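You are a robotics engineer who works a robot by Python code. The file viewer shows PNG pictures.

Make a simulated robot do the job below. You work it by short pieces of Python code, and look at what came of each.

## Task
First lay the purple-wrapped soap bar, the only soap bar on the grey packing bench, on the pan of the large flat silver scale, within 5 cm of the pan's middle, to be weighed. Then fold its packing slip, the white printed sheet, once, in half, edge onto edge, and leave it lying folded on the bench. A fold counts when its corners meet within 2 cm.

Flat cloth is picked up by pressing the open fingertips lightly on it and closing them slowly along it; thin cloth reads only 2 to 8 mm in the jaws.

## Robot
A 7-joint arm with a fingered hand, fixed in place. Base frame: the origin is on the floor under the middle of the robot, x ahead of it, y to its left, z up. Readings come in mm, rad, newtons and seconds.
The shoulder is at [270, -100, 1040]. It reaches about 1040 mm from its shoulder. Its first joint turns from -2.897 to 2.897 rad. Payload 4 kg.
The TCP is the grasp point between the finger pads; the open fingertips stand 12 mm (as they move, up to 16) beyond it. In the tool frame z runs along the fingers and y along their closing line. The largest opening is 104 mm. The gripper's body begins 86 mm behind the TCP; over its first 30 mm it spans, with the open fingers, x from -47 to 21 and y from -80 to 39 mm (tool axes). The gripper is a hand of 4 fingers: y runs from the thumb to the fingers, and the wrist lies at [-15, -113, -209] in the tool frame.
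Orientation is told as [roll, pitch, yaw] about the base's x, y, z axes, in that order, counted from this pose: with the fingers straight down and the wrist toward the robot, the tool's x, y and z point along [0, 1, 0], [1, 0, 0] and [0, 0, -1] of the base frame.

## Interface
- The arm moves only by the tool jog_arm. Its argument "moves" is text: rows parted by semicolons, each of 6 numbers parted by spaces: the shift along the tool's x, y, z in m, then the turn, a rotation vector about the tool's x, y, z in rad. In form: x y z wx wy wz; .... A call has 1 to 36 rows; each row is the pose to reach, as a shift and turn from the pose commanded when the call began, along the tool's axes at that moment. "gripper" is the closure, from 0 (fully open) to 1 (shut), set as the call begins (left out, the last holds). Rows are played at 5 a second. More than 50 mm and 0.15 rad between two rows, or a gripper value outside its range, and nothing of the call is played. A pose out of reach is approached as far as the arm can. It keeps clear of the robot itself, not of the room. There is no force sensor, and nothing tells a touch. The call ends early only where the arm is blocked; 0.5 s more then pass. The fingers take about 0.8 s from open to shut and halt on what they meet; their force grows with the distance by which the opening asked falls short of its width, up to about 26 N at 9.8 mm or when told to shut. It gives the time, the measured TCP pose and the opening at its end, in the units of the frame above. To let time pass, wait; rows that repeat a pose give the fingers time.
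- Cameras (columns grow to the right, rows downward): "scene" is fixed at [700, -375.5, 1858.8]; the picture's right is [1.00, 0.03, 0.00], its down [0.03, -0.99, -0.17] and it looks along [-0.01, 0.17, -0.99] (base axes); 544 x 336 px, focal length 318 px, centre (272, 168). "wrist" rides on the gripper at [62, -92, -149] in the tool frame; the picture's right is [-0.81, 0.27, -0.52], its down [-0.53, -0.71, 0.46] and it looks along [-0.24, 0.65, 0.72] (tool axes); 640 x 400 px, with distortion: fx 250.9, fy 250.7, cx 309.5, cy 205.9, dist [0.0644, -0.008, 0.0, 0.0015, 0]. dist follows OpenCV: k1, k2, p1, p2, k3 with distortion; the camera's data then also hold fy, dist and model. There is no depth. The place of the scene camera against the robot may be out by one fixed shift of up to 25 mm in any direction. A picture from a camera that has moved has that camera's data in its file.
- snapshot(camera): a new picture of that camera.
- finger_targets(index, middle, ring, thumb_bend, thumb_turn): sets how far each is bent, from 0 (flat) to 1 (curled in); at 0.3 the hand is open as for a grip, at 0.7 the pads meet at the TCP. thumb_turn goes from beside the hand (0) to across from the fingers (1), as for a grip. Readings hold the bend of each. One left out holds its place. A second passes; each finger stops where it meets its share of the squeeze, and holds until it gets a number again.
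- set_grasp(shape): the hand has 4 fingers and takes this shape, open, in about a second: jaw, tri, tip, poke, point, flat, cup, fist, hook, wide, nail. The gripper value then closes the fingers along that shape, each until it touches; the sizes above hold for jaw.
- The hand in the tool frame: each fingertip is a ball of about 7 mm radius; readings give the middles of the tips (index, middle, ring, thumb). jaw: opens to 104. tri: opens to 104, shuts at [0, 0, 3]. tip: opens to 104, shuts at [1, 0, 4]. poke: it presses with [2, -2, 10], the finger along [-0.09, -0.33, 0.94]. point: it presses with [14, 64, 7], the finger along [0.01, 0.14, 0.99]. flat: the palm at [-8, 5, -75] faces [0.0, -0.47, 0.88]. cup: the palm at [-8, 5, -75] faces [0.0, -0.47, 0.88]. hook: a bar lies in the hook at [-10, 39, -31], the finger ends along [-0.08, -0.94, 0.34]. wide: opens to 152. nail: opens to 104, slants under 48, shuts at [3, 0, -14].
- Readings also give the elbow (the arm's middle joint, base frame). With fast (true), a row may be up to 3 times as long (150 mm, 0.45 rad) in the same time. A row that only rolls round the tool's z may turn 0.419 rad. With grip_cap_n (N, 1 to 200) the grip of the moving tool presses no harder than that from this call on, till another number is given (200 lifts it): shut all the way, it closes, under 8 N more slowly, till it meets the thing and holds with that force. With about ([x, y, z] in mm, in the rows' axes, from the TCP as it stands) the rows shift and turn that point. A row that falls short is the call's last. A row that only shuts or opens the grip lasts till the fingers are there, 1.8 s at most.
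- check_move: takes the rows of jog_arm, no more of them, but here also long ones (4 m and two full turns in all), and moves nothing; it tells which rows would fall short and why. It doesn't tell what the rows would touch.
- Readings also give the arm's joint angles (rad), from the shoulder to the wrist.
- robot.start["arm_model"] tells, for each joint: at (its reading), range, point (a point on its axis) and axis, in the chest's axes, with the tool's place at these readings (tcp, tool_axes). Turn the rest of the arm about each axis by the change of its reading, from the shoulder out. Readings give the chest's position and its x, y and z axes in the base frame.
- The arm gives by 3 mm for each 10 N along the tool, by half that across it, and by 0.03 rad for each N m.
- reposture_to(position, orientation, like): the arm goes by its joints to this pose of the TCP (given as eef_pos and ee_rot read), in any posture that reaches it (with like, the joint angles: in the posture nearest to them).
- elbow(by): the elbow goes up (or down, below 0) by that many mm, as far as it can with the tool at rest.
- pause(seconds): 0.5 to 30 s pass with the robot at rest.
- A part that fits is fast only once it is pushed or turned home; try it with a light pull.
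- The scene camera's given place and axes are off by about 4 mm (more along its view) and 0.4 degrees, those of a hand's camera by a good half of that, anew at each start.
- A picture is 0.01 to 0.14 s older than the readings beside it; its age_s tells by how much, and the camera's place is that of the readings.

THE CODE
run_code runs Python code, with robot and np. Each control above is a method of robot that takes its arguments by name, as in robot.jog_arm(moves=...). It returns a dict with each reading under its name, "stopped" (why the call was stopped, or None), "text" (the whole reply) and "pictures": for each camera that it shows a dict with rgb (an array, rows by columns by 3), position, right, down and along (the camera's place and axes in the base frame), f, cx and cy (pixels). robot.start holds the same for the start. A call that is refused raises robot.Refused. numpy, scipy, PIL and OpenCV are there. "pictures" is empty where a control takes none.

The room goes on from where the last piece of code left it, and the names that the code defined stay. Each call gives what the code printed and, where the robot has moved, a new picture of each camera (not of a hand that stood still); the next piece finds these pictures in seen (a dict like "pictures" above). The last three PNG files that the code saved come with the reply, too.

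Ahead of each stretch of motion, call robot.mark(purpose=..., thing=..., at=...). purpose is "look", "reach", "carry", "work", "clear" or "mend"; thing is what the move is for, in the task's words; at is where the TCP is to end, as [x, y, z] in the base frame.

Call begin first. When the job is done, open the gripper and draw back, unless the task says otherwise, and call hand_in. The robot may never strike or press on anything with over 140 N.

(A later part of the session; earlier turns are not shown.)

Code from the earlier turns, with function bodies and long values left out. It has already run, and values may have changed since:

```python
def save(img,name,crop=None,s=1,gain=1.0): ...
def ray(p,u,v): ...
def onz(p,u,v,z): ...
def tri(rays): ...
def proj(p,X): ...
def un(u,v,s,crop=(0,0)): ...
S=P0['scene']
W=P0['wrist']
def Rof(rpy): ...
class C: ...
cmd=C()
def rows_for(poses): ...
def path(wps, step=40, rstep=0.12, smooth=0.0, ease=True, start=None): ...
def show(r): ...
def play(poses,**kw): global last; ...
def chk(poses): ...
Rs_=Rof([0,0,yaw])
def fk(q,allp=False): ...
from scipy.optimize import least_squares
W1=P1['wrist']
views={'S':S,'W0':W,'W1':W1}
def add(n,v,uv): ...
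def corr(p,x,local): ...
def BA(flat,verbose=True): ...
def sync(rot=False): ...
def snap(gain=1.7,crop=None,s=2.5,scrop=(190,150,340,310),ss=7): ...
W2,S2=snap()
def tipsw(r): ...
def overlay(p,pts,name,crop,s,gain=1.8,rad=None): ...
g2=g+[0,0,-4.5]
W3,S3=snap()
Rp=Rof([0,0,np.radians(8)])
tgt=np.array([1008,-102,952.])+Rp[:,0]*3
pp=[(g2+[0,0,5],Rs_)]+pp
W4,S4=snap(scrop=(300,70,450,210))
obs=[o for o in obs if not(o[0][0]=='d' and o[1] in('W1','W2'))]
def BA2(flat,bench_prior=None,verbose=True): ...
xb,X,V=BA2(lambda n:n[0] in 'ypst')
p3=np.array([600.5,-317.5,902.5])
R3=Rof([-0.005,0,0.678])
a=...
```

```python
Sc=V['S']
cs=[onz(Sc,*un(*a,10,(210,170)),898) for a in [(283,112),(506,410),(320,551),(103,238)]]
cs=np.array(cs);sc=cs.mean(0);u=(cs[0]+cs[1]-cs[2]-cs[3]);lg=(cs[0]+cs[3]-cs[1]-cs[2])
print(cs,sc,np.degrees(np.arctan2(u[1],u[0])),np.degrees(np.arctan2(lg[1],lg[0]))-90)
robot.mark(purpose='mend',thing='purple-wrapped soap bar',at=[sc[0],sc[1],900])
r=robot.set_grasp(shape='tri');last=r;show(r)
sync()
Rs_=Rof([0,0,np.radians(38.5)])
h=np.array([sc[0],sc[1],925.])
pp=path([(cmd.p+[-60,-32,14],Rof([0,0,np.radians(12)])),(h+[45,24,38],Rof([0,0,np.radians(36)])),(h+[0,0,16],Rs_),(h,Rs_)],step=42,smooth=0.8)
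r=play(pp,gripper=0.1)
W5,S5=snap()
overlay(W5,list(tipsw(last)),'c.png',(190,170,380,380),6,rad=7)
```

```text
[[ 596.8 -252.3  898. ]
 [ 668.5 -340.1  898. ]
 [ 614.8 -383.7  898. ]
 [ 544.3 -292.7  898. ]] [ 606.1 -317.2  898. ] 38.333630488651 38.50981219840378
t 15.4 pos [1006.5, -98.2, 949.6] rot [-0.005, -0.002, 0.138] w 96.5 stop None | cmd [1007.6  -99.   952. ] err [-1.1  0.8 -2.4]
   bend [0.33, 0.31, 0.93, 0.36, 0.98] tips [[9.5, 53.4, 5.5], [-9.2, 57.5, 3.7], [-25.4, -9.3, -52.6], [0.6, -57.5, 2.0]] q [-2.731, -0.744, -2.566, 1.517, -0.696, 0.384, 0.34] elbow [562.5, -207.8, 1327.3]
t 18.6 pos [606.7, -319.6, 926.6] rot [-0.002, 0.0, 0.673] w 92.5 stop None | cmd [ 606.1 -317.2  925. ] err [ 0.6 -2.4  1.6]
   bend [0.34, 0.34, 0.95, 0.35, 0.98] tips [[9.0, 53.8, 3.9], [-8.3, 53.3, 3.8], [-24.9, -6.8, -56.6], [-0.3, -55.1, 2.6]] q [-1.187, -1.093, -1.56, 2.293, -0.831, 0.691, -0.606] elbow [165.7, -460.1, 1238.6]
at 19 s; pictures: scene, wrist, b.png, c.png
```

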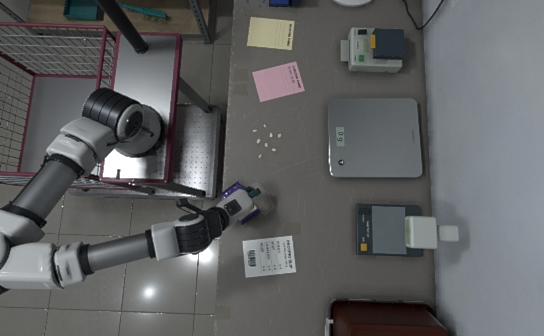

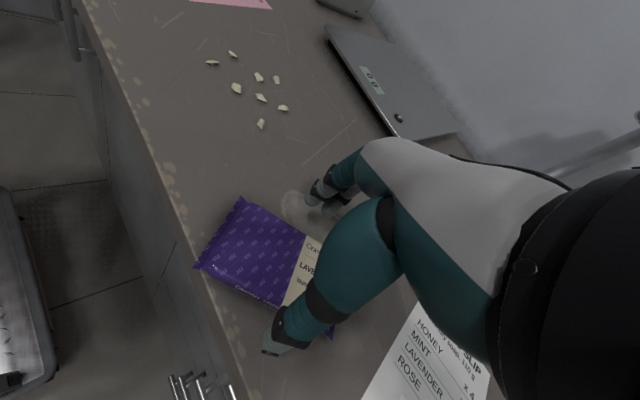

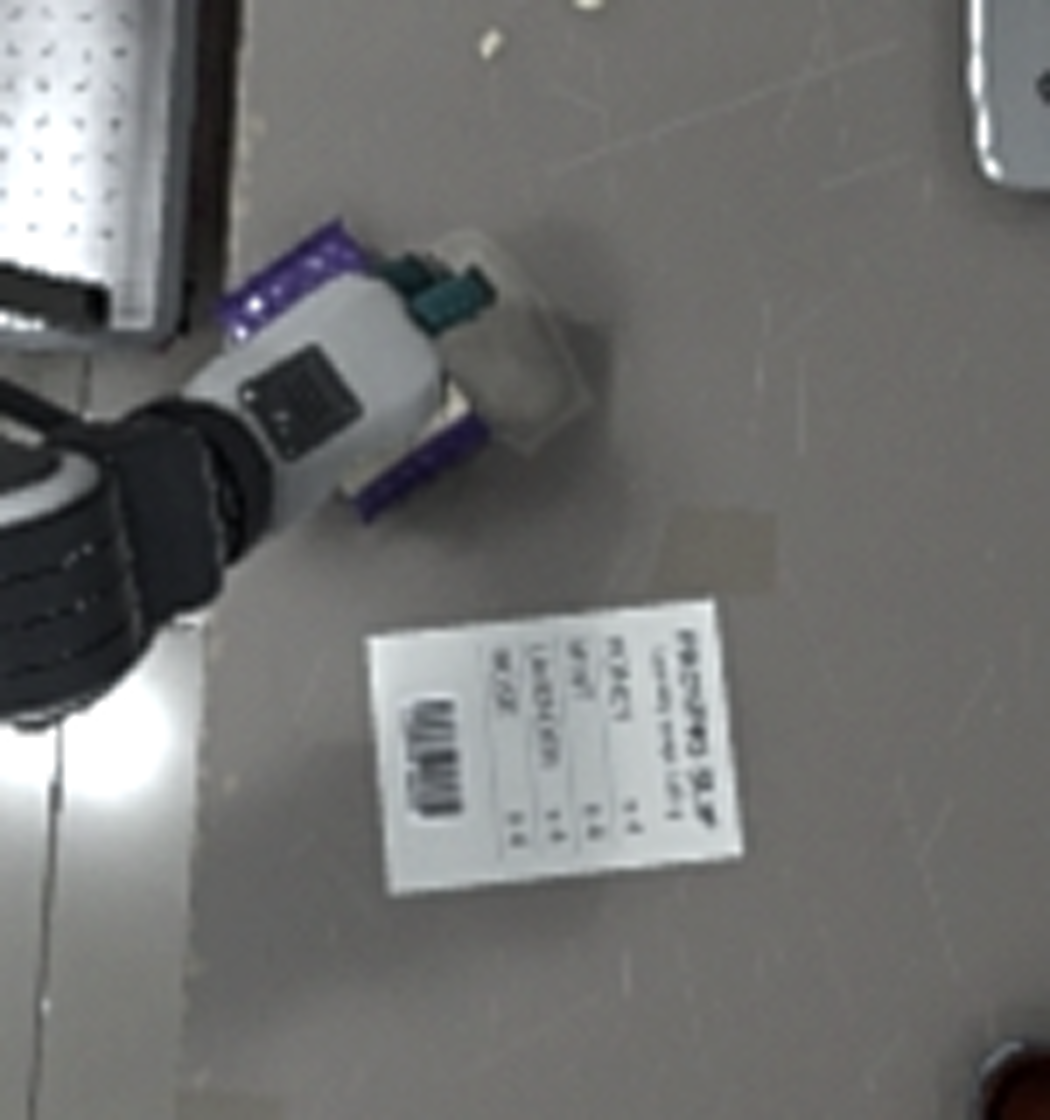

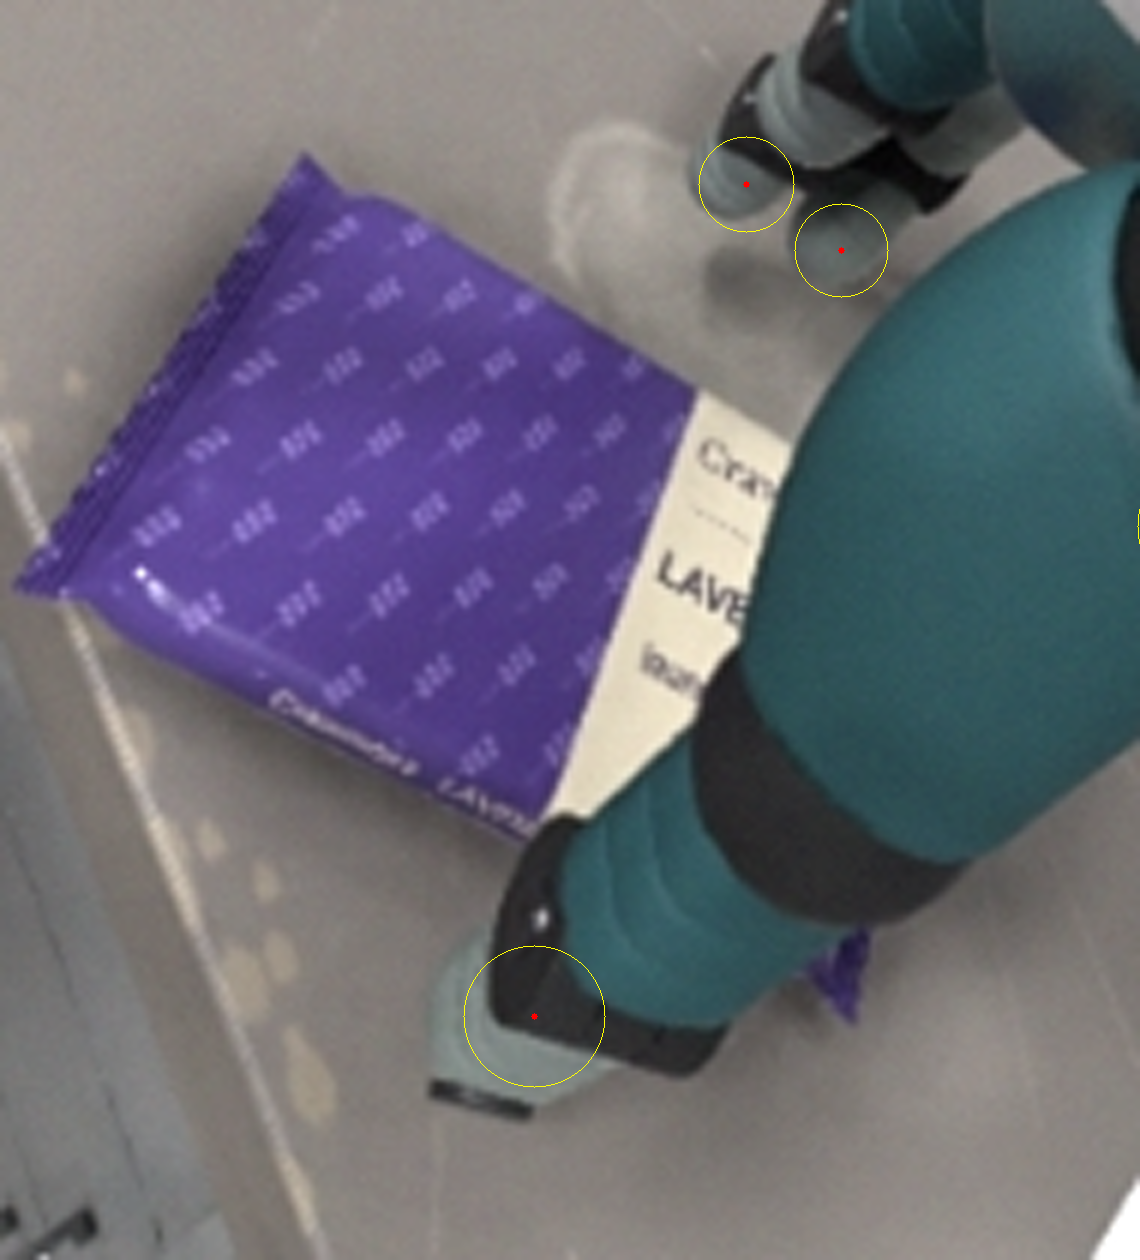

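```python
cs5=np.array([onz(W5,*un(*a,6,(190,170)),897.5) for a in [(305,150),(13,584),(856,1026)]])
print(cs5,(cs5[0]+cs5[2])/2)
sync()
c5=(cs5[0]+cs5[2])/2
g=np.array([(c5[0]+sc[0])/2,(c5[1]+sc[1])/2,898.5]);print(g)
r=play([(g+[0,0,20],Rs_),(g+[0,0,11],Rs_),(g+[0,0,5],Rs_),(g+[0,0,2],Rs_),(g,Rs_)],gripper=0.2)
W6,S6=snap()
overlay(W6,list(tipsw(last)),'c.png',(190,170,380,380),6,rad=7)
print(tipsw(last))
```

```text
[[ 595.6 -248.   897.5]
 [ 541.7 -291.1  897.5]
 [ 613.7 -382.3  897.5]] [ 604.6 -315.2  897.5]
[ 605.4 -316.2  898.5]
t 19.7 pos [605.8, -314.0, 899.3] rot [-0.002, 0.0, 0.673] w 82.3 stop None | cmd [ 605.4 -316.2  898.5] err [0.4 2.2 0.8]
   bend [0.38, 0.38, 0.95, 0.39, 0.98] tips [[9.2, 48.2, 4.2], [-9.0, 48.9, 4.5], [-24.7, -7.2, -54.7], [-0.2, -50.1, 3.4]] q [-1.21, -1.098, -1.634, 2.32, -0.885, 0.627, -0.593] elbow [172.0, -466.8, 1230.3]
[[ 637.8 -276.8  895.1]
 [ 649.7 -290.6  894.8]
 [ 615.5 -337.7  954. ]
 [ 566.8 -345.4  895.9]]
at 20 s; pictures: scene, wrist, b.png, c.png
```

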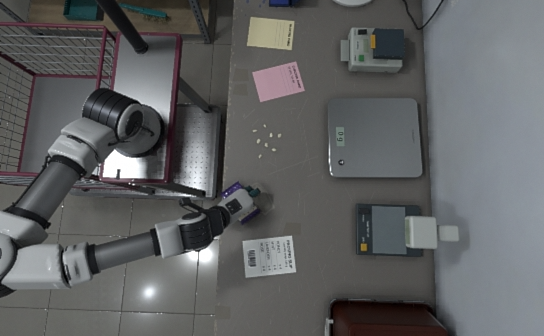

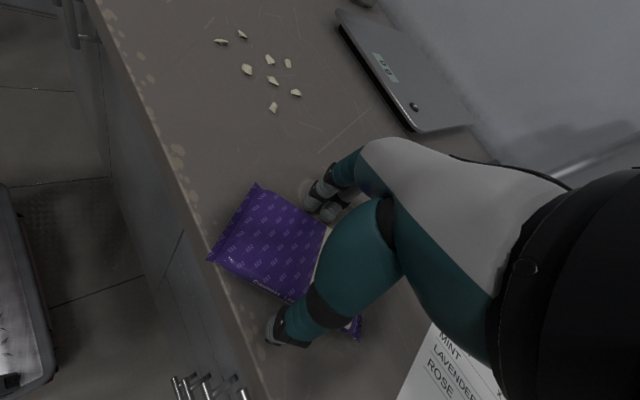

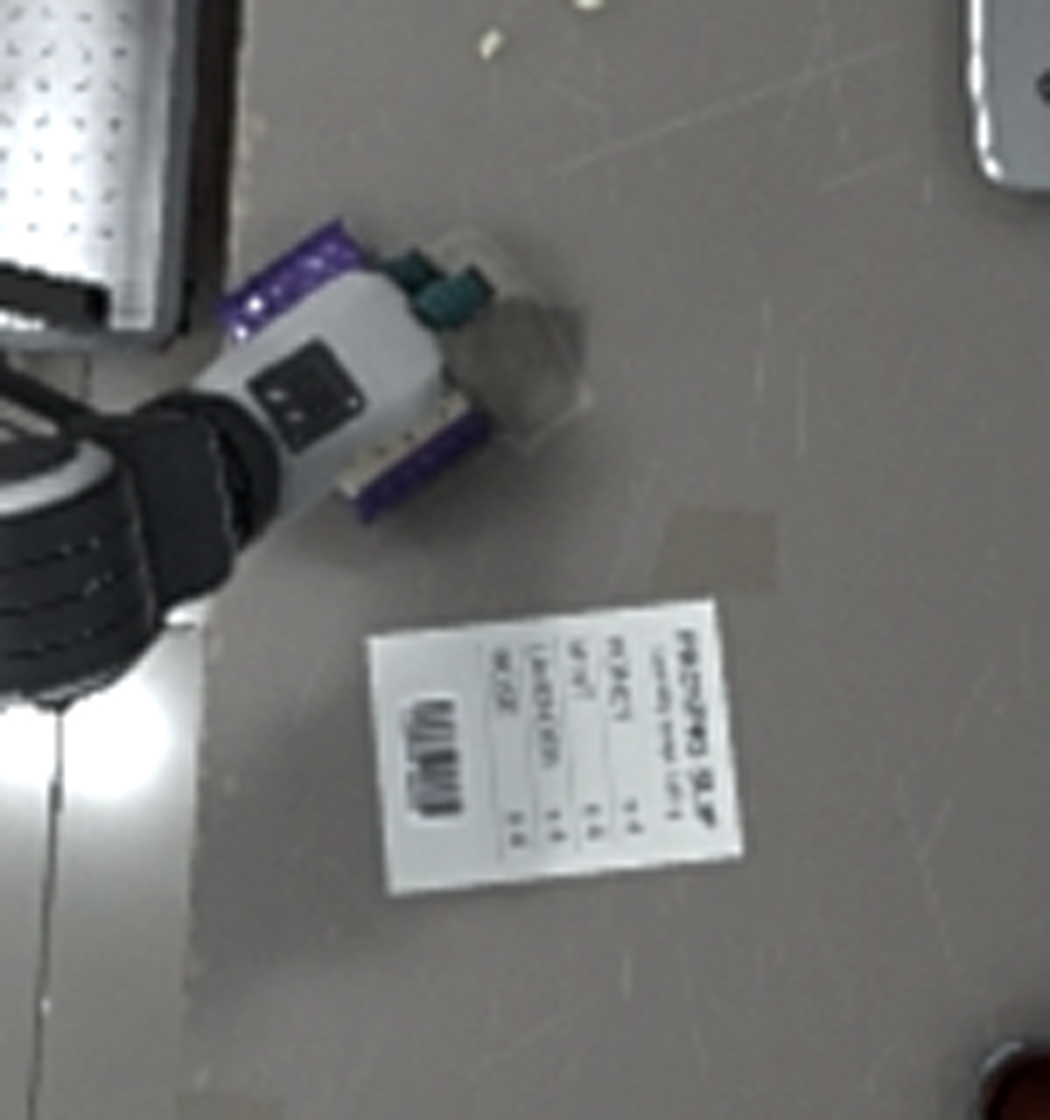

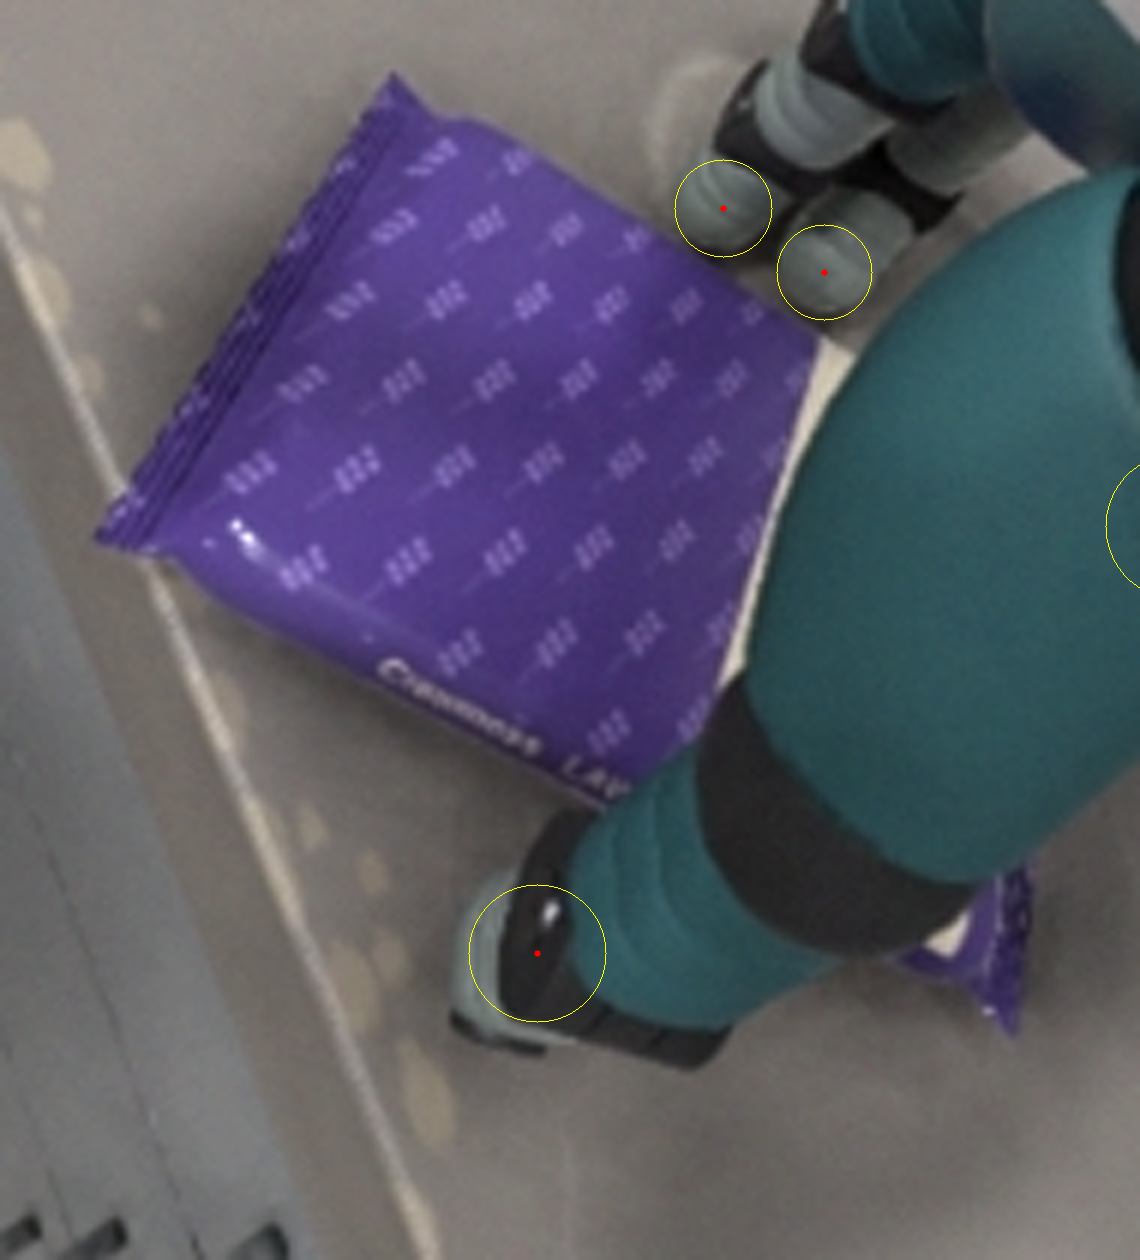

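```python
cmd.p=np.array([605.6,-315.0,898.6])
g=np.array([605.4,-316.0,895.6])
r=play([(g,Rs_)])
W7,S7=snap()
overlay(W7,list(tipsw(last)),'c.png',(190,170,380,380),6,rad=7)
print(tipsw(last))
```

```text
t 20.2 pos [606.4, -314.4, 898.9] rot [-0.003, -0.009, 0.675] w 82.2 stop None | cmd [ 605.4 -316.   895.6] err [1.  1.6 3.3]
   bend [0.38, 0.38, 0.95, 0.39, 0.98] tips [[9.2, 48.2, 4.2], [-9.0, 49.1, 2.9], [-24.7, -7.2, -54.7], [-0.2, -50.1, 3.4]] q [-1.21, -1.105, -1.635, 2.318, -0.887, 0.625, -0.6] elbow [174.1, -469.2, 1229.8]
[[ 638.3 -277.1  895.1]
 [ 650.4 -290.7  896.5]
 [ 615.7 -338.4  953.6]
 [ 567.4 -345.9  895. ]]
at 20 s; pictures: scene, wrist, b.png, c.png
```

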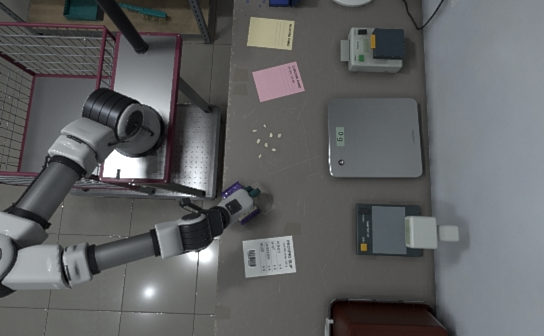

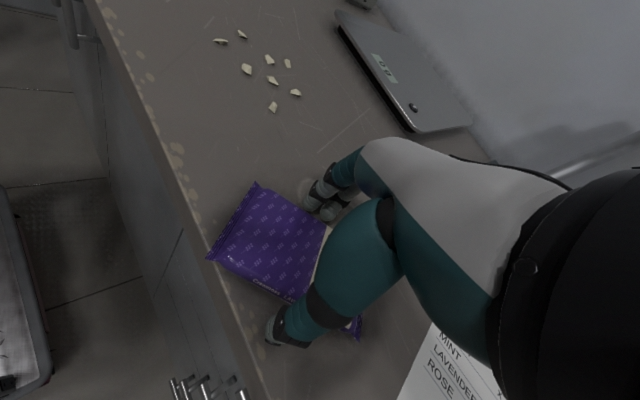

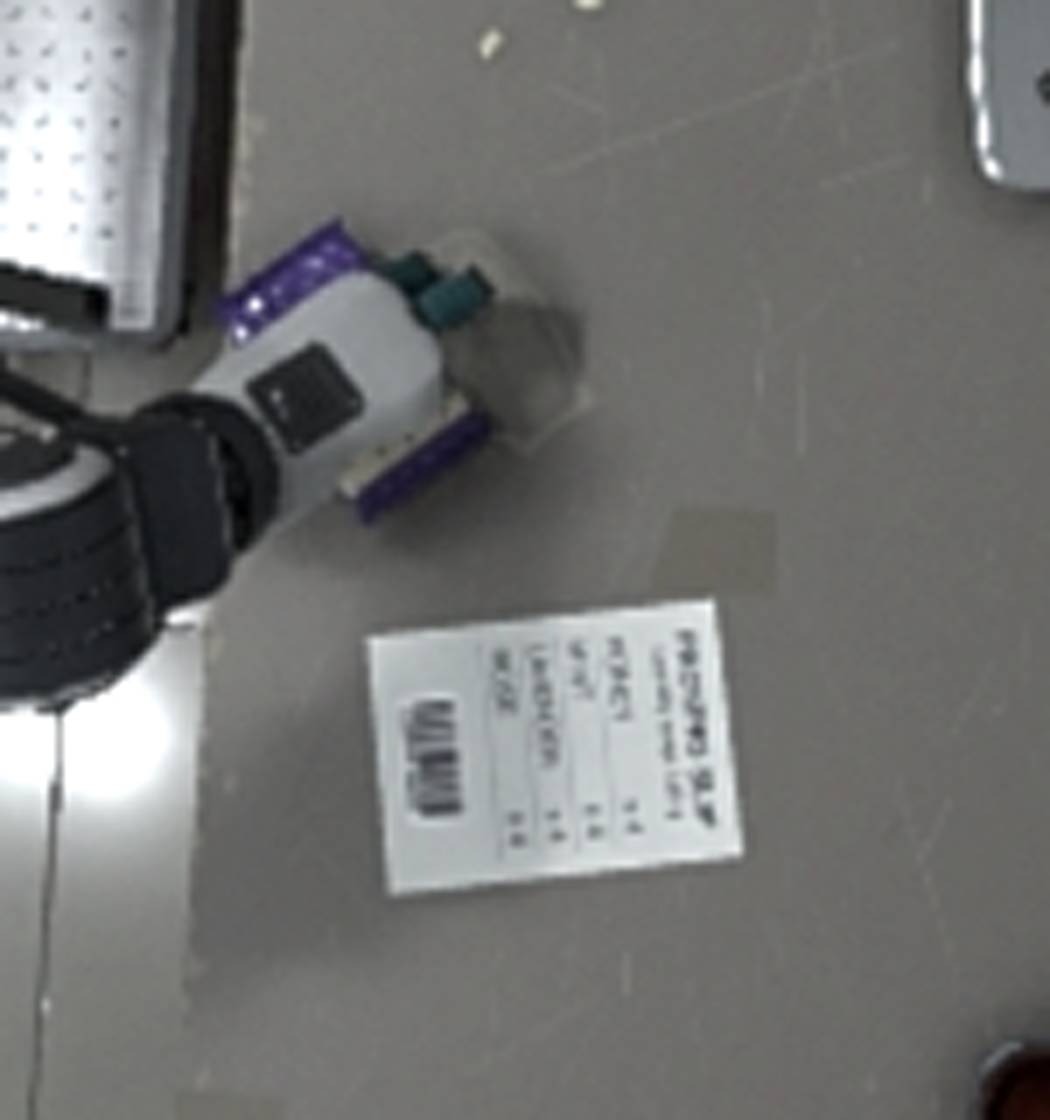

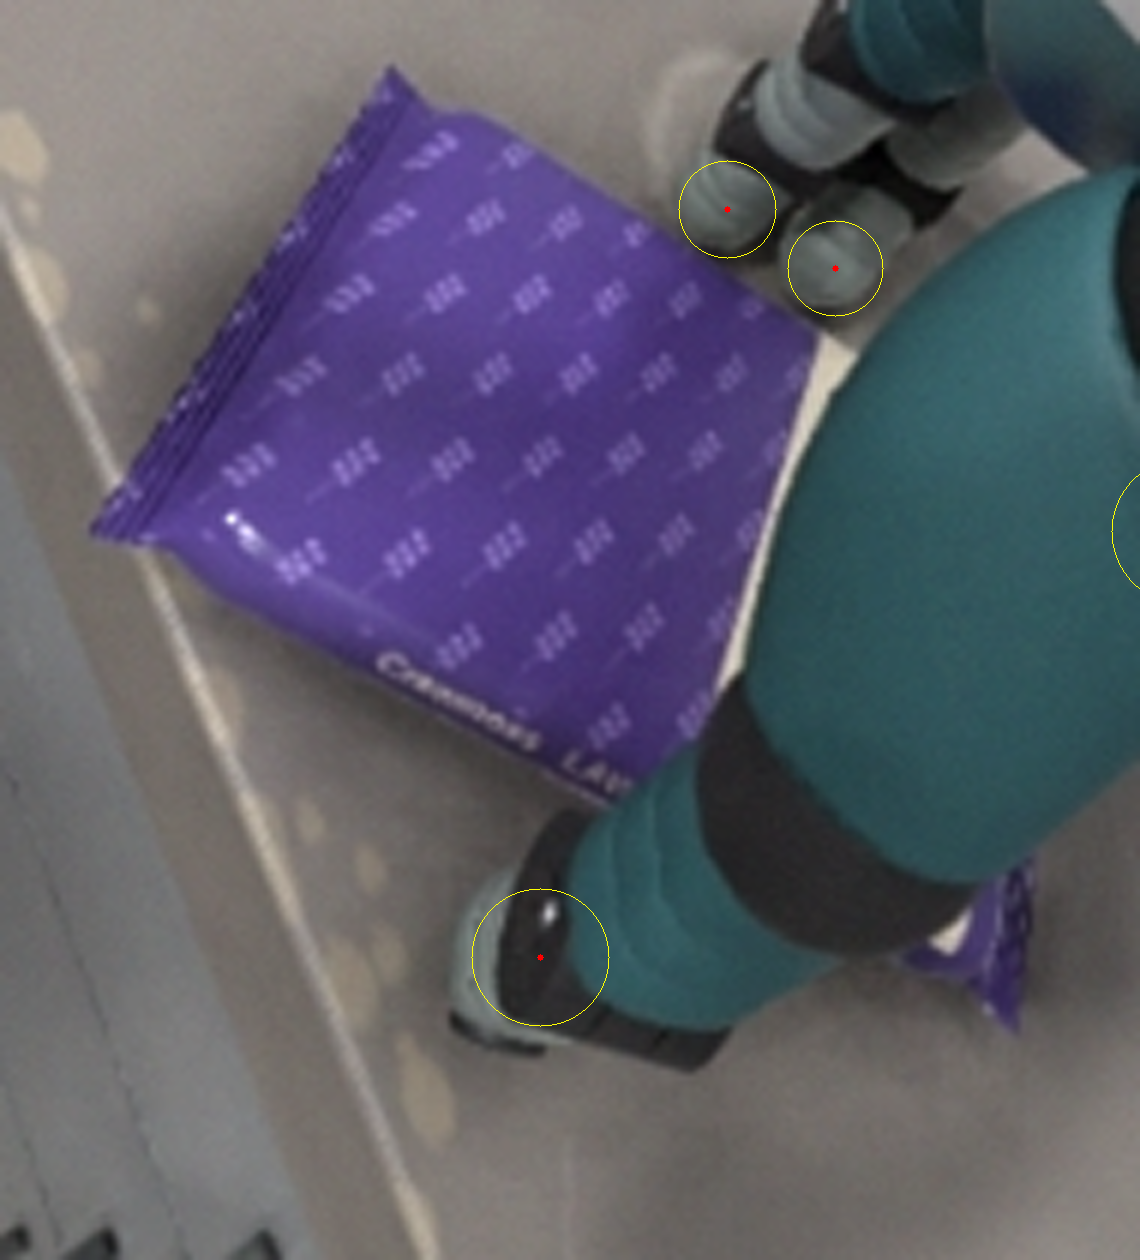

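```python
g=np.array([605.4,-316.0,897.6])
r=play([(g,Rs_),(g,Rs_),(g,Rs_),(g,Rs_),(g,Rs_)],gripper=1.0,grip_cap_n=9)
W8,S8=snap()
overlay(W8,list(tipsw(last)),'a.png',(190,170,380,380),6,rad=7)
if 58<r['width']<70:
    robot.mark(purpose='carry',thing='purple-wrapped soap bar',at=[1008,-102,924])
    r=play([(g+[0,0,z],Rs_) for z in (3,7,12,18)])
    W9,S9=snap()
    overlay(W9,list(tipsw(last)),'c.png',(190,170,380,380),6,rad=7)
```

```text
t 21.7 pos [605.7, -315.1, 899.8] rot [-0.001, -0.004, 0.672] w 65.6 stop None | cmd [ 605.4 -316.   897.6] err [0.3 0.9 2.2]
   bend [0.44, 0.45, 0.95, 0.45, 0.99] tips [[9.5, 39.6, 3.1], [-7.3, 40.4, 2.7], [-25.0, -7.1, -56.0], [-0.1, -40.9, 3.7]] q [-1.208, -1.101, -1.634, 2.316, -0.883, 0.63, -0.599] elbow [173.4, -471.1, 1228.9]
t 22.9 pos [604.8, -315.2, 914.6] rot [-0.001, -0.002, 0.672] w 64.5 stop None | cmd [ 605.4 -316.   915.6] err [-0.6  0.8 -1. ]
   bend [0.45, 0.45, 1.0, 0.46, 0.99] tips [[9.5, 39.6, 3.1], [-8.2, 40.1, 4.4], [-24.8, -5.2, -65.4], [-0.4, -39.6, 3.0]] q [-1.192, -1.091, -1.59, 2.309, -0.85, 0.661, -0.602] elbow [168.6, -466.1, 1237.9]
at 23 s; pictures: scene, wrist, a.png, b.png, c.png
```

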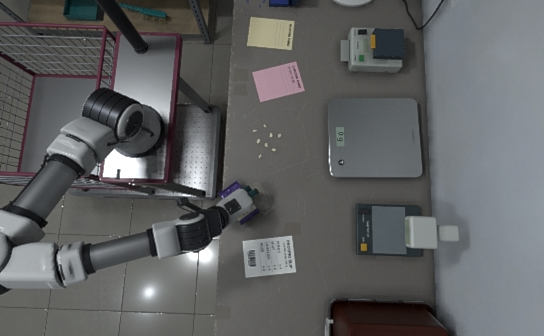

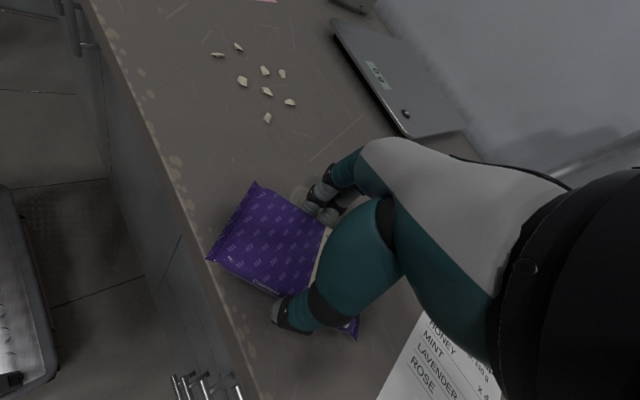

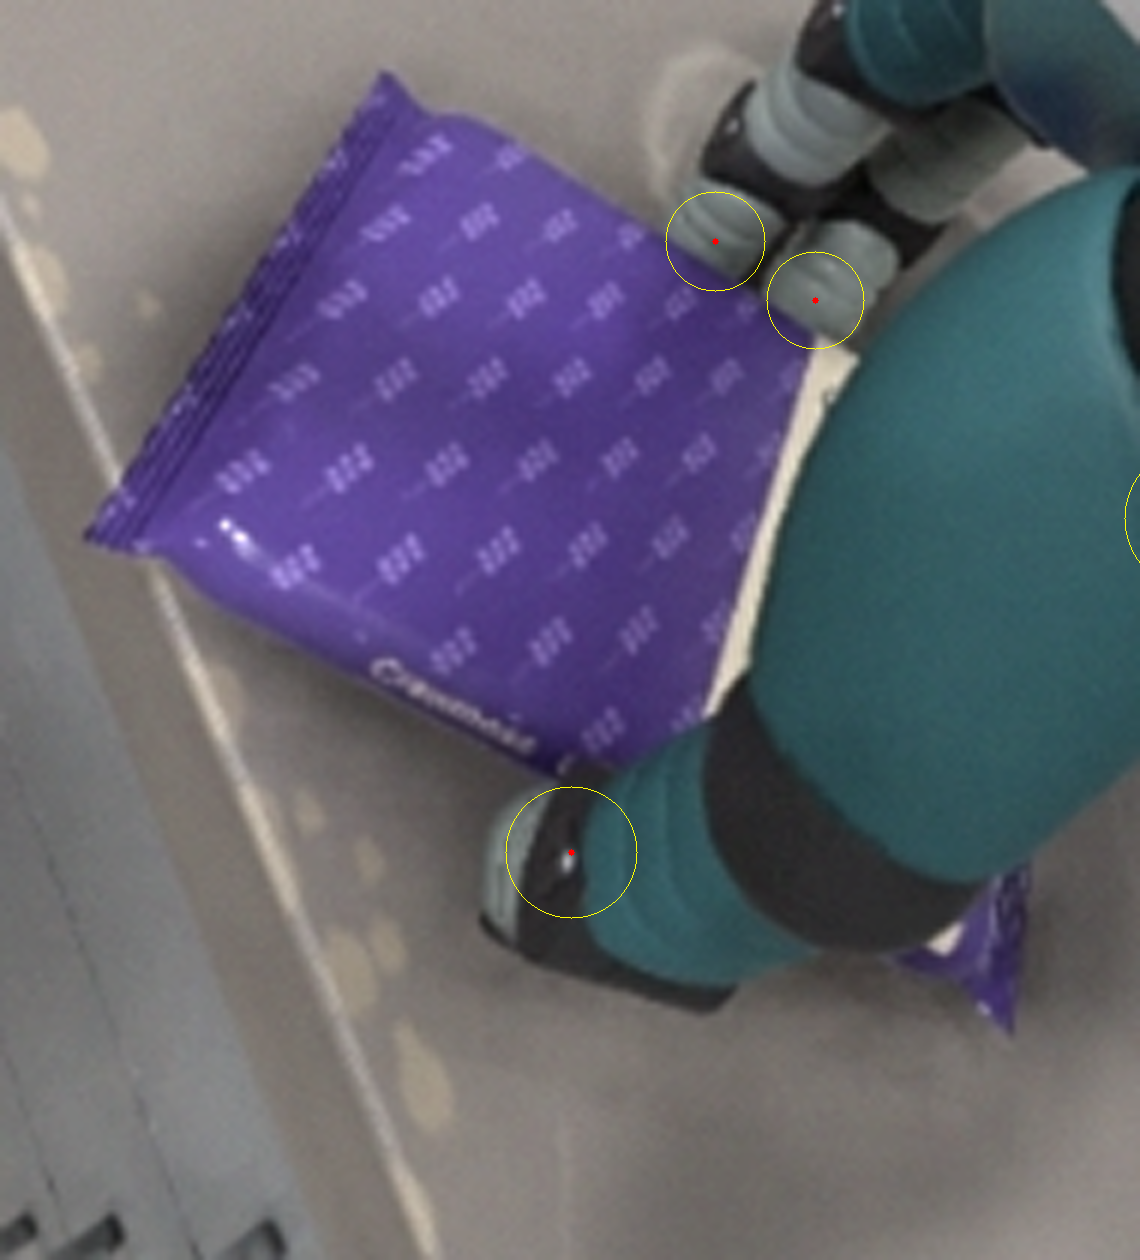

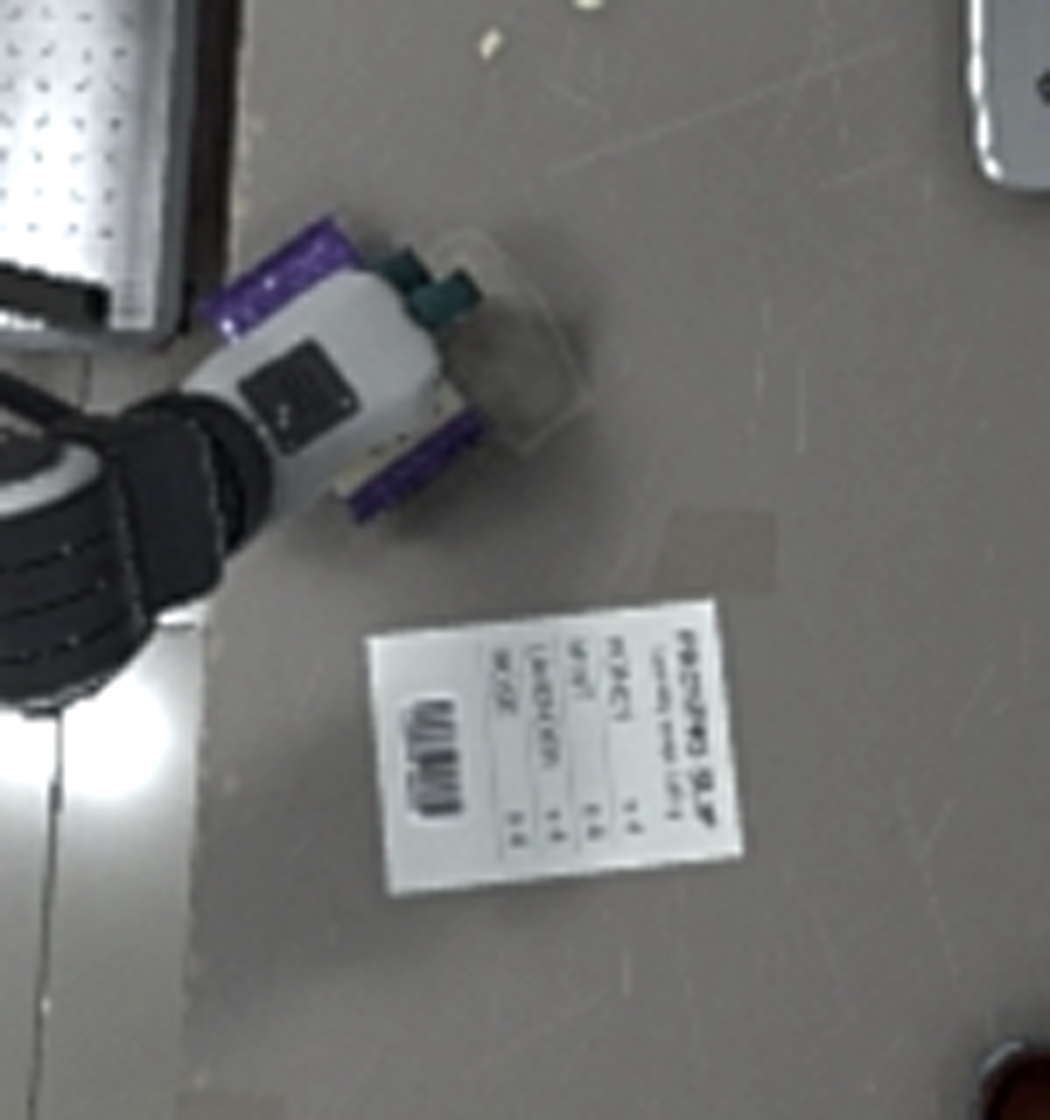

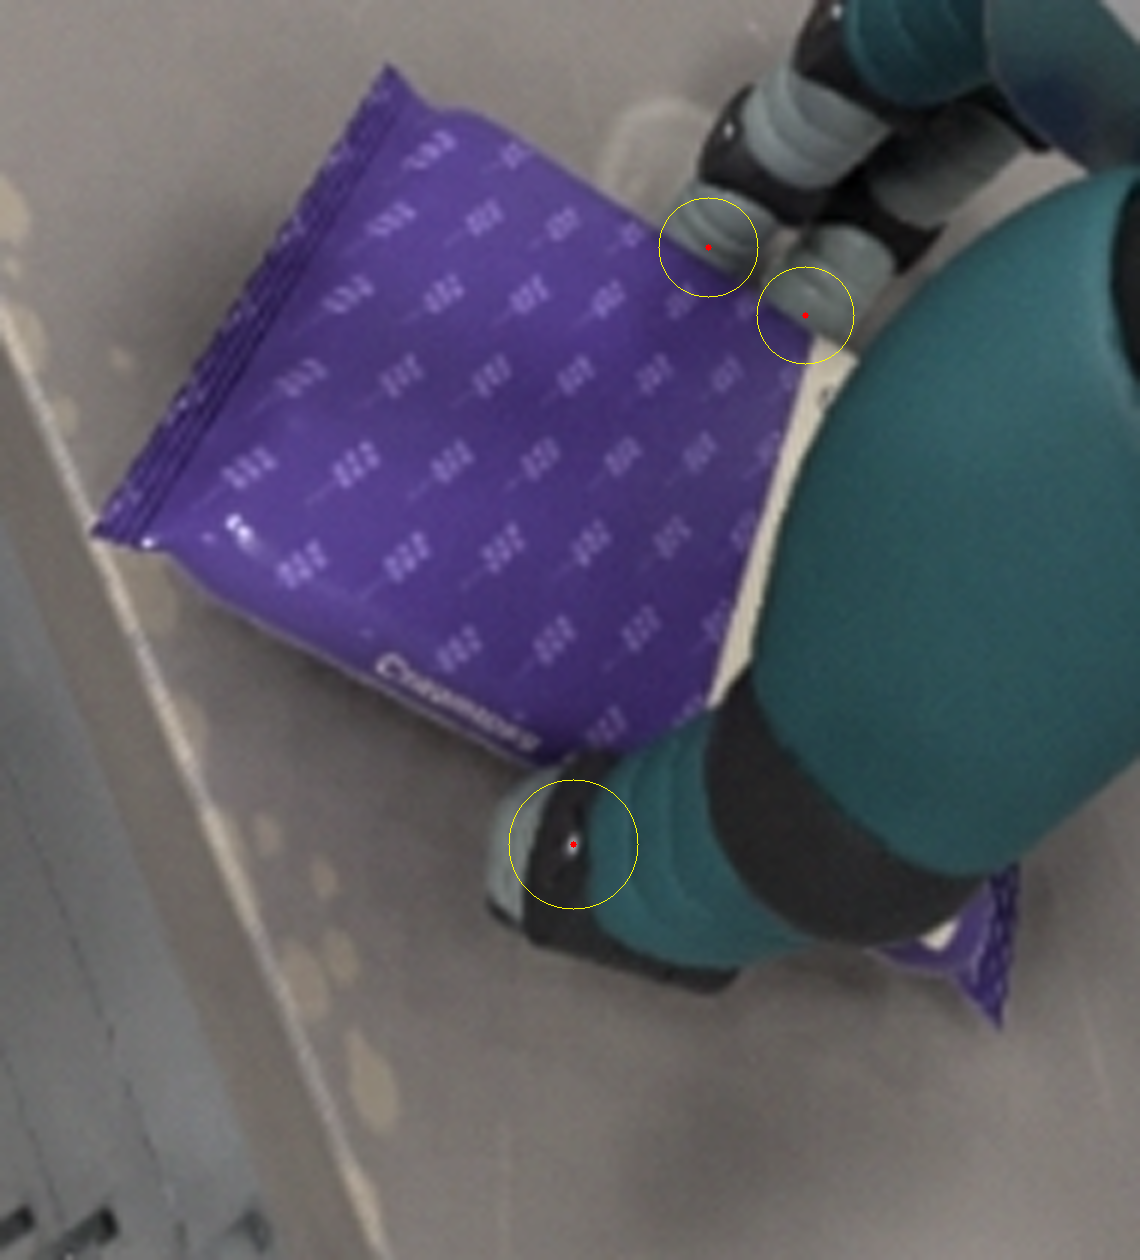

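```python
tgt=np.array([1008,-102,940.])
pp=path([(cmd.p+[22,12,26],Rof([0,0,np.radians(37)])),(cmd.p+[100,53,42],Rof([0,0,np.radians(31)])),(tgt+[-50,-26,16],Rof([0,0,np.radians(11)])),(tgt,Rp)],step=30,smooth=1.0)
pp=[(cmd.p+[0,0,4],cmd.R)]+pp
chk(pp+[(tgt+[0,0,-18],Rp)])
r=play(pp)
W10,S10=snap(scrop=(300,70,450,210))
```

```text
every row is in reach
fingertips at the last pose, as now bent (base frame): [[1046.0, -86.0, 917.0], [1048.0, -103.0, 917.0], [1006.0, -126.0, 986.0], [968.0, -106.0, 918.0]]
t 27.0 pos [1008.5, -100.5, 940.5] rot [0.003, -0.003, 0.142] w 65.0 stop None | cmd [1008. -102.  940.] err [0.5 1.5 0.5]
   bend [0.45, 0.45, 1.0, 0.45, 0.99] tips [[8.9, 38.6, 4.6], [-9.5, 38.2, 3.8], [-25.6, -3.8, -66.2], [1.0, -39.9, 3.0]] q [-2.513, -0.915, -2.164, 1.52, -1.22, 0.569, 0.653] elbow [573.6, -276.7, 1283.4]
at 27 s; pictures: scene, wrist, c.png, b.png
```

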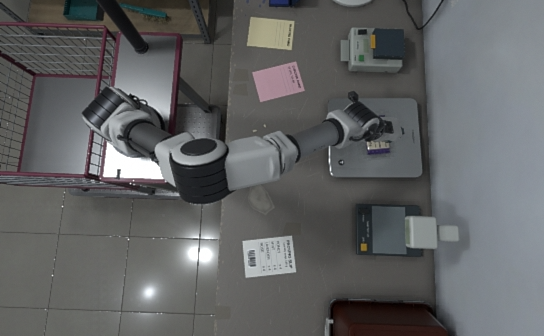

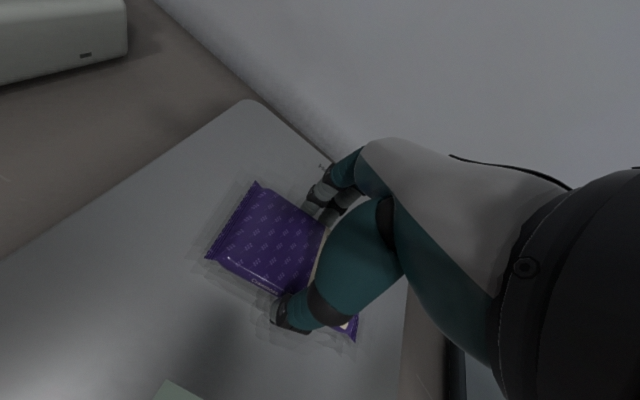

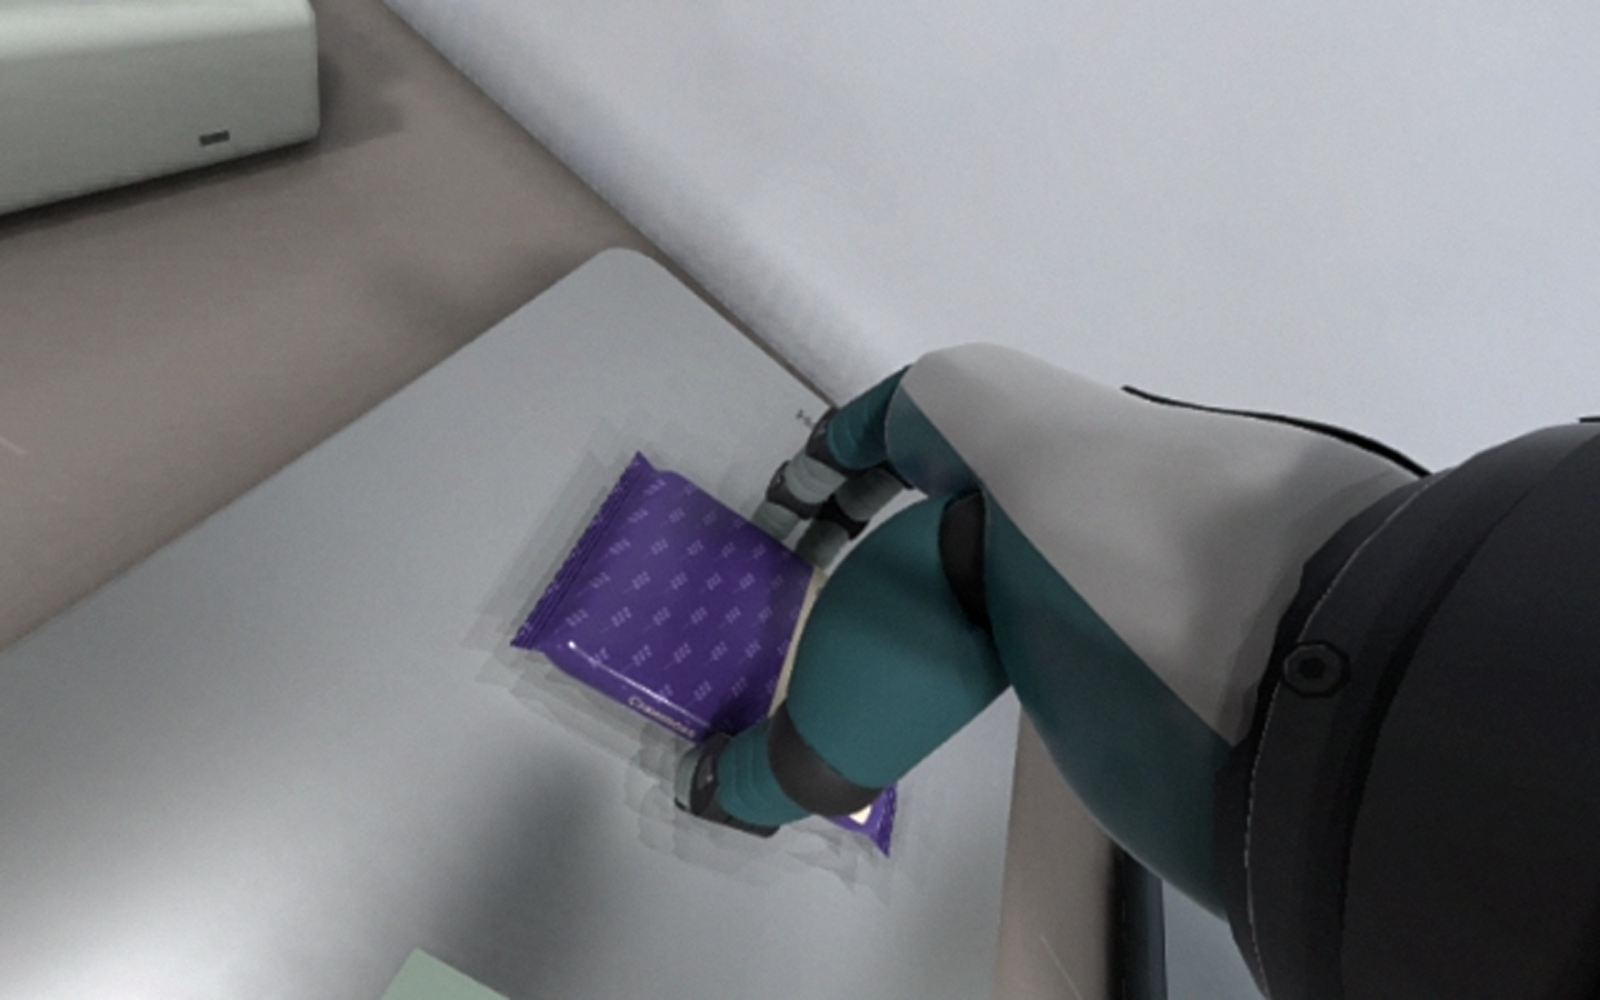

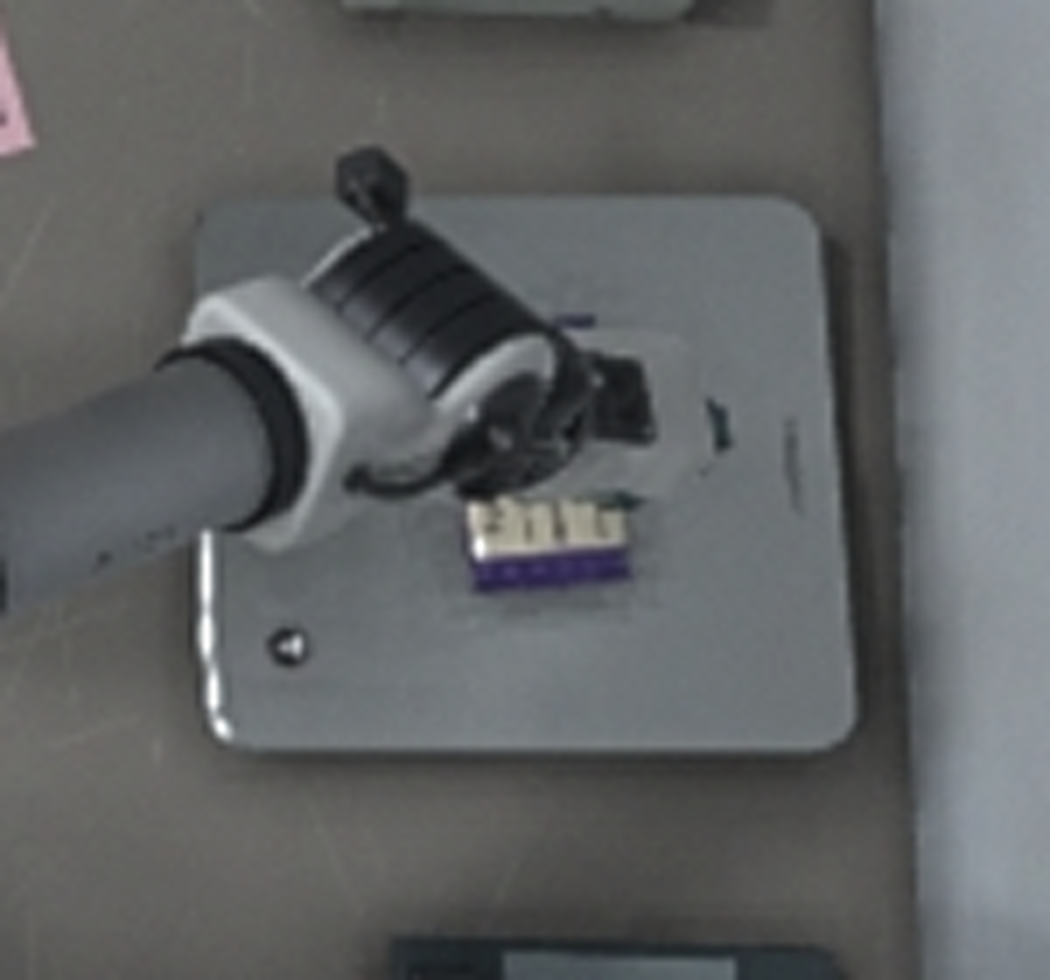

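```python
pl=np.array([1008,-102,923.5])
r=play([(pl+[0,0,z],Rp) for z in (11,6,2.5,0)])
W11,S11=snap(scrop=(300,70,450,210))
```

```text
t 28.0 pos [1008.3, -100.6, 924.2] rot [0.002, -0.004, 0.145] w 64.6 stop None | cmd [1008.  -102.   923.5] err [0.3 1.4 0.7]
   bend [0.45, 0.45, 1.0, 0.46, 1.0] tips [[8.9, 38.6, 4.6], [-9.5, 38.2, 3.8], [-25.6, -3.8, -66.2], [0.5, -39.9, 2.7]] q [-2.496, -0.958, -2.129, 1.532, -1.316, 0.583, 0.71] elbow [578.3, -291.0, 1267.4]
at 28 s; pictures: scene, wrist, c.png, b.png
```

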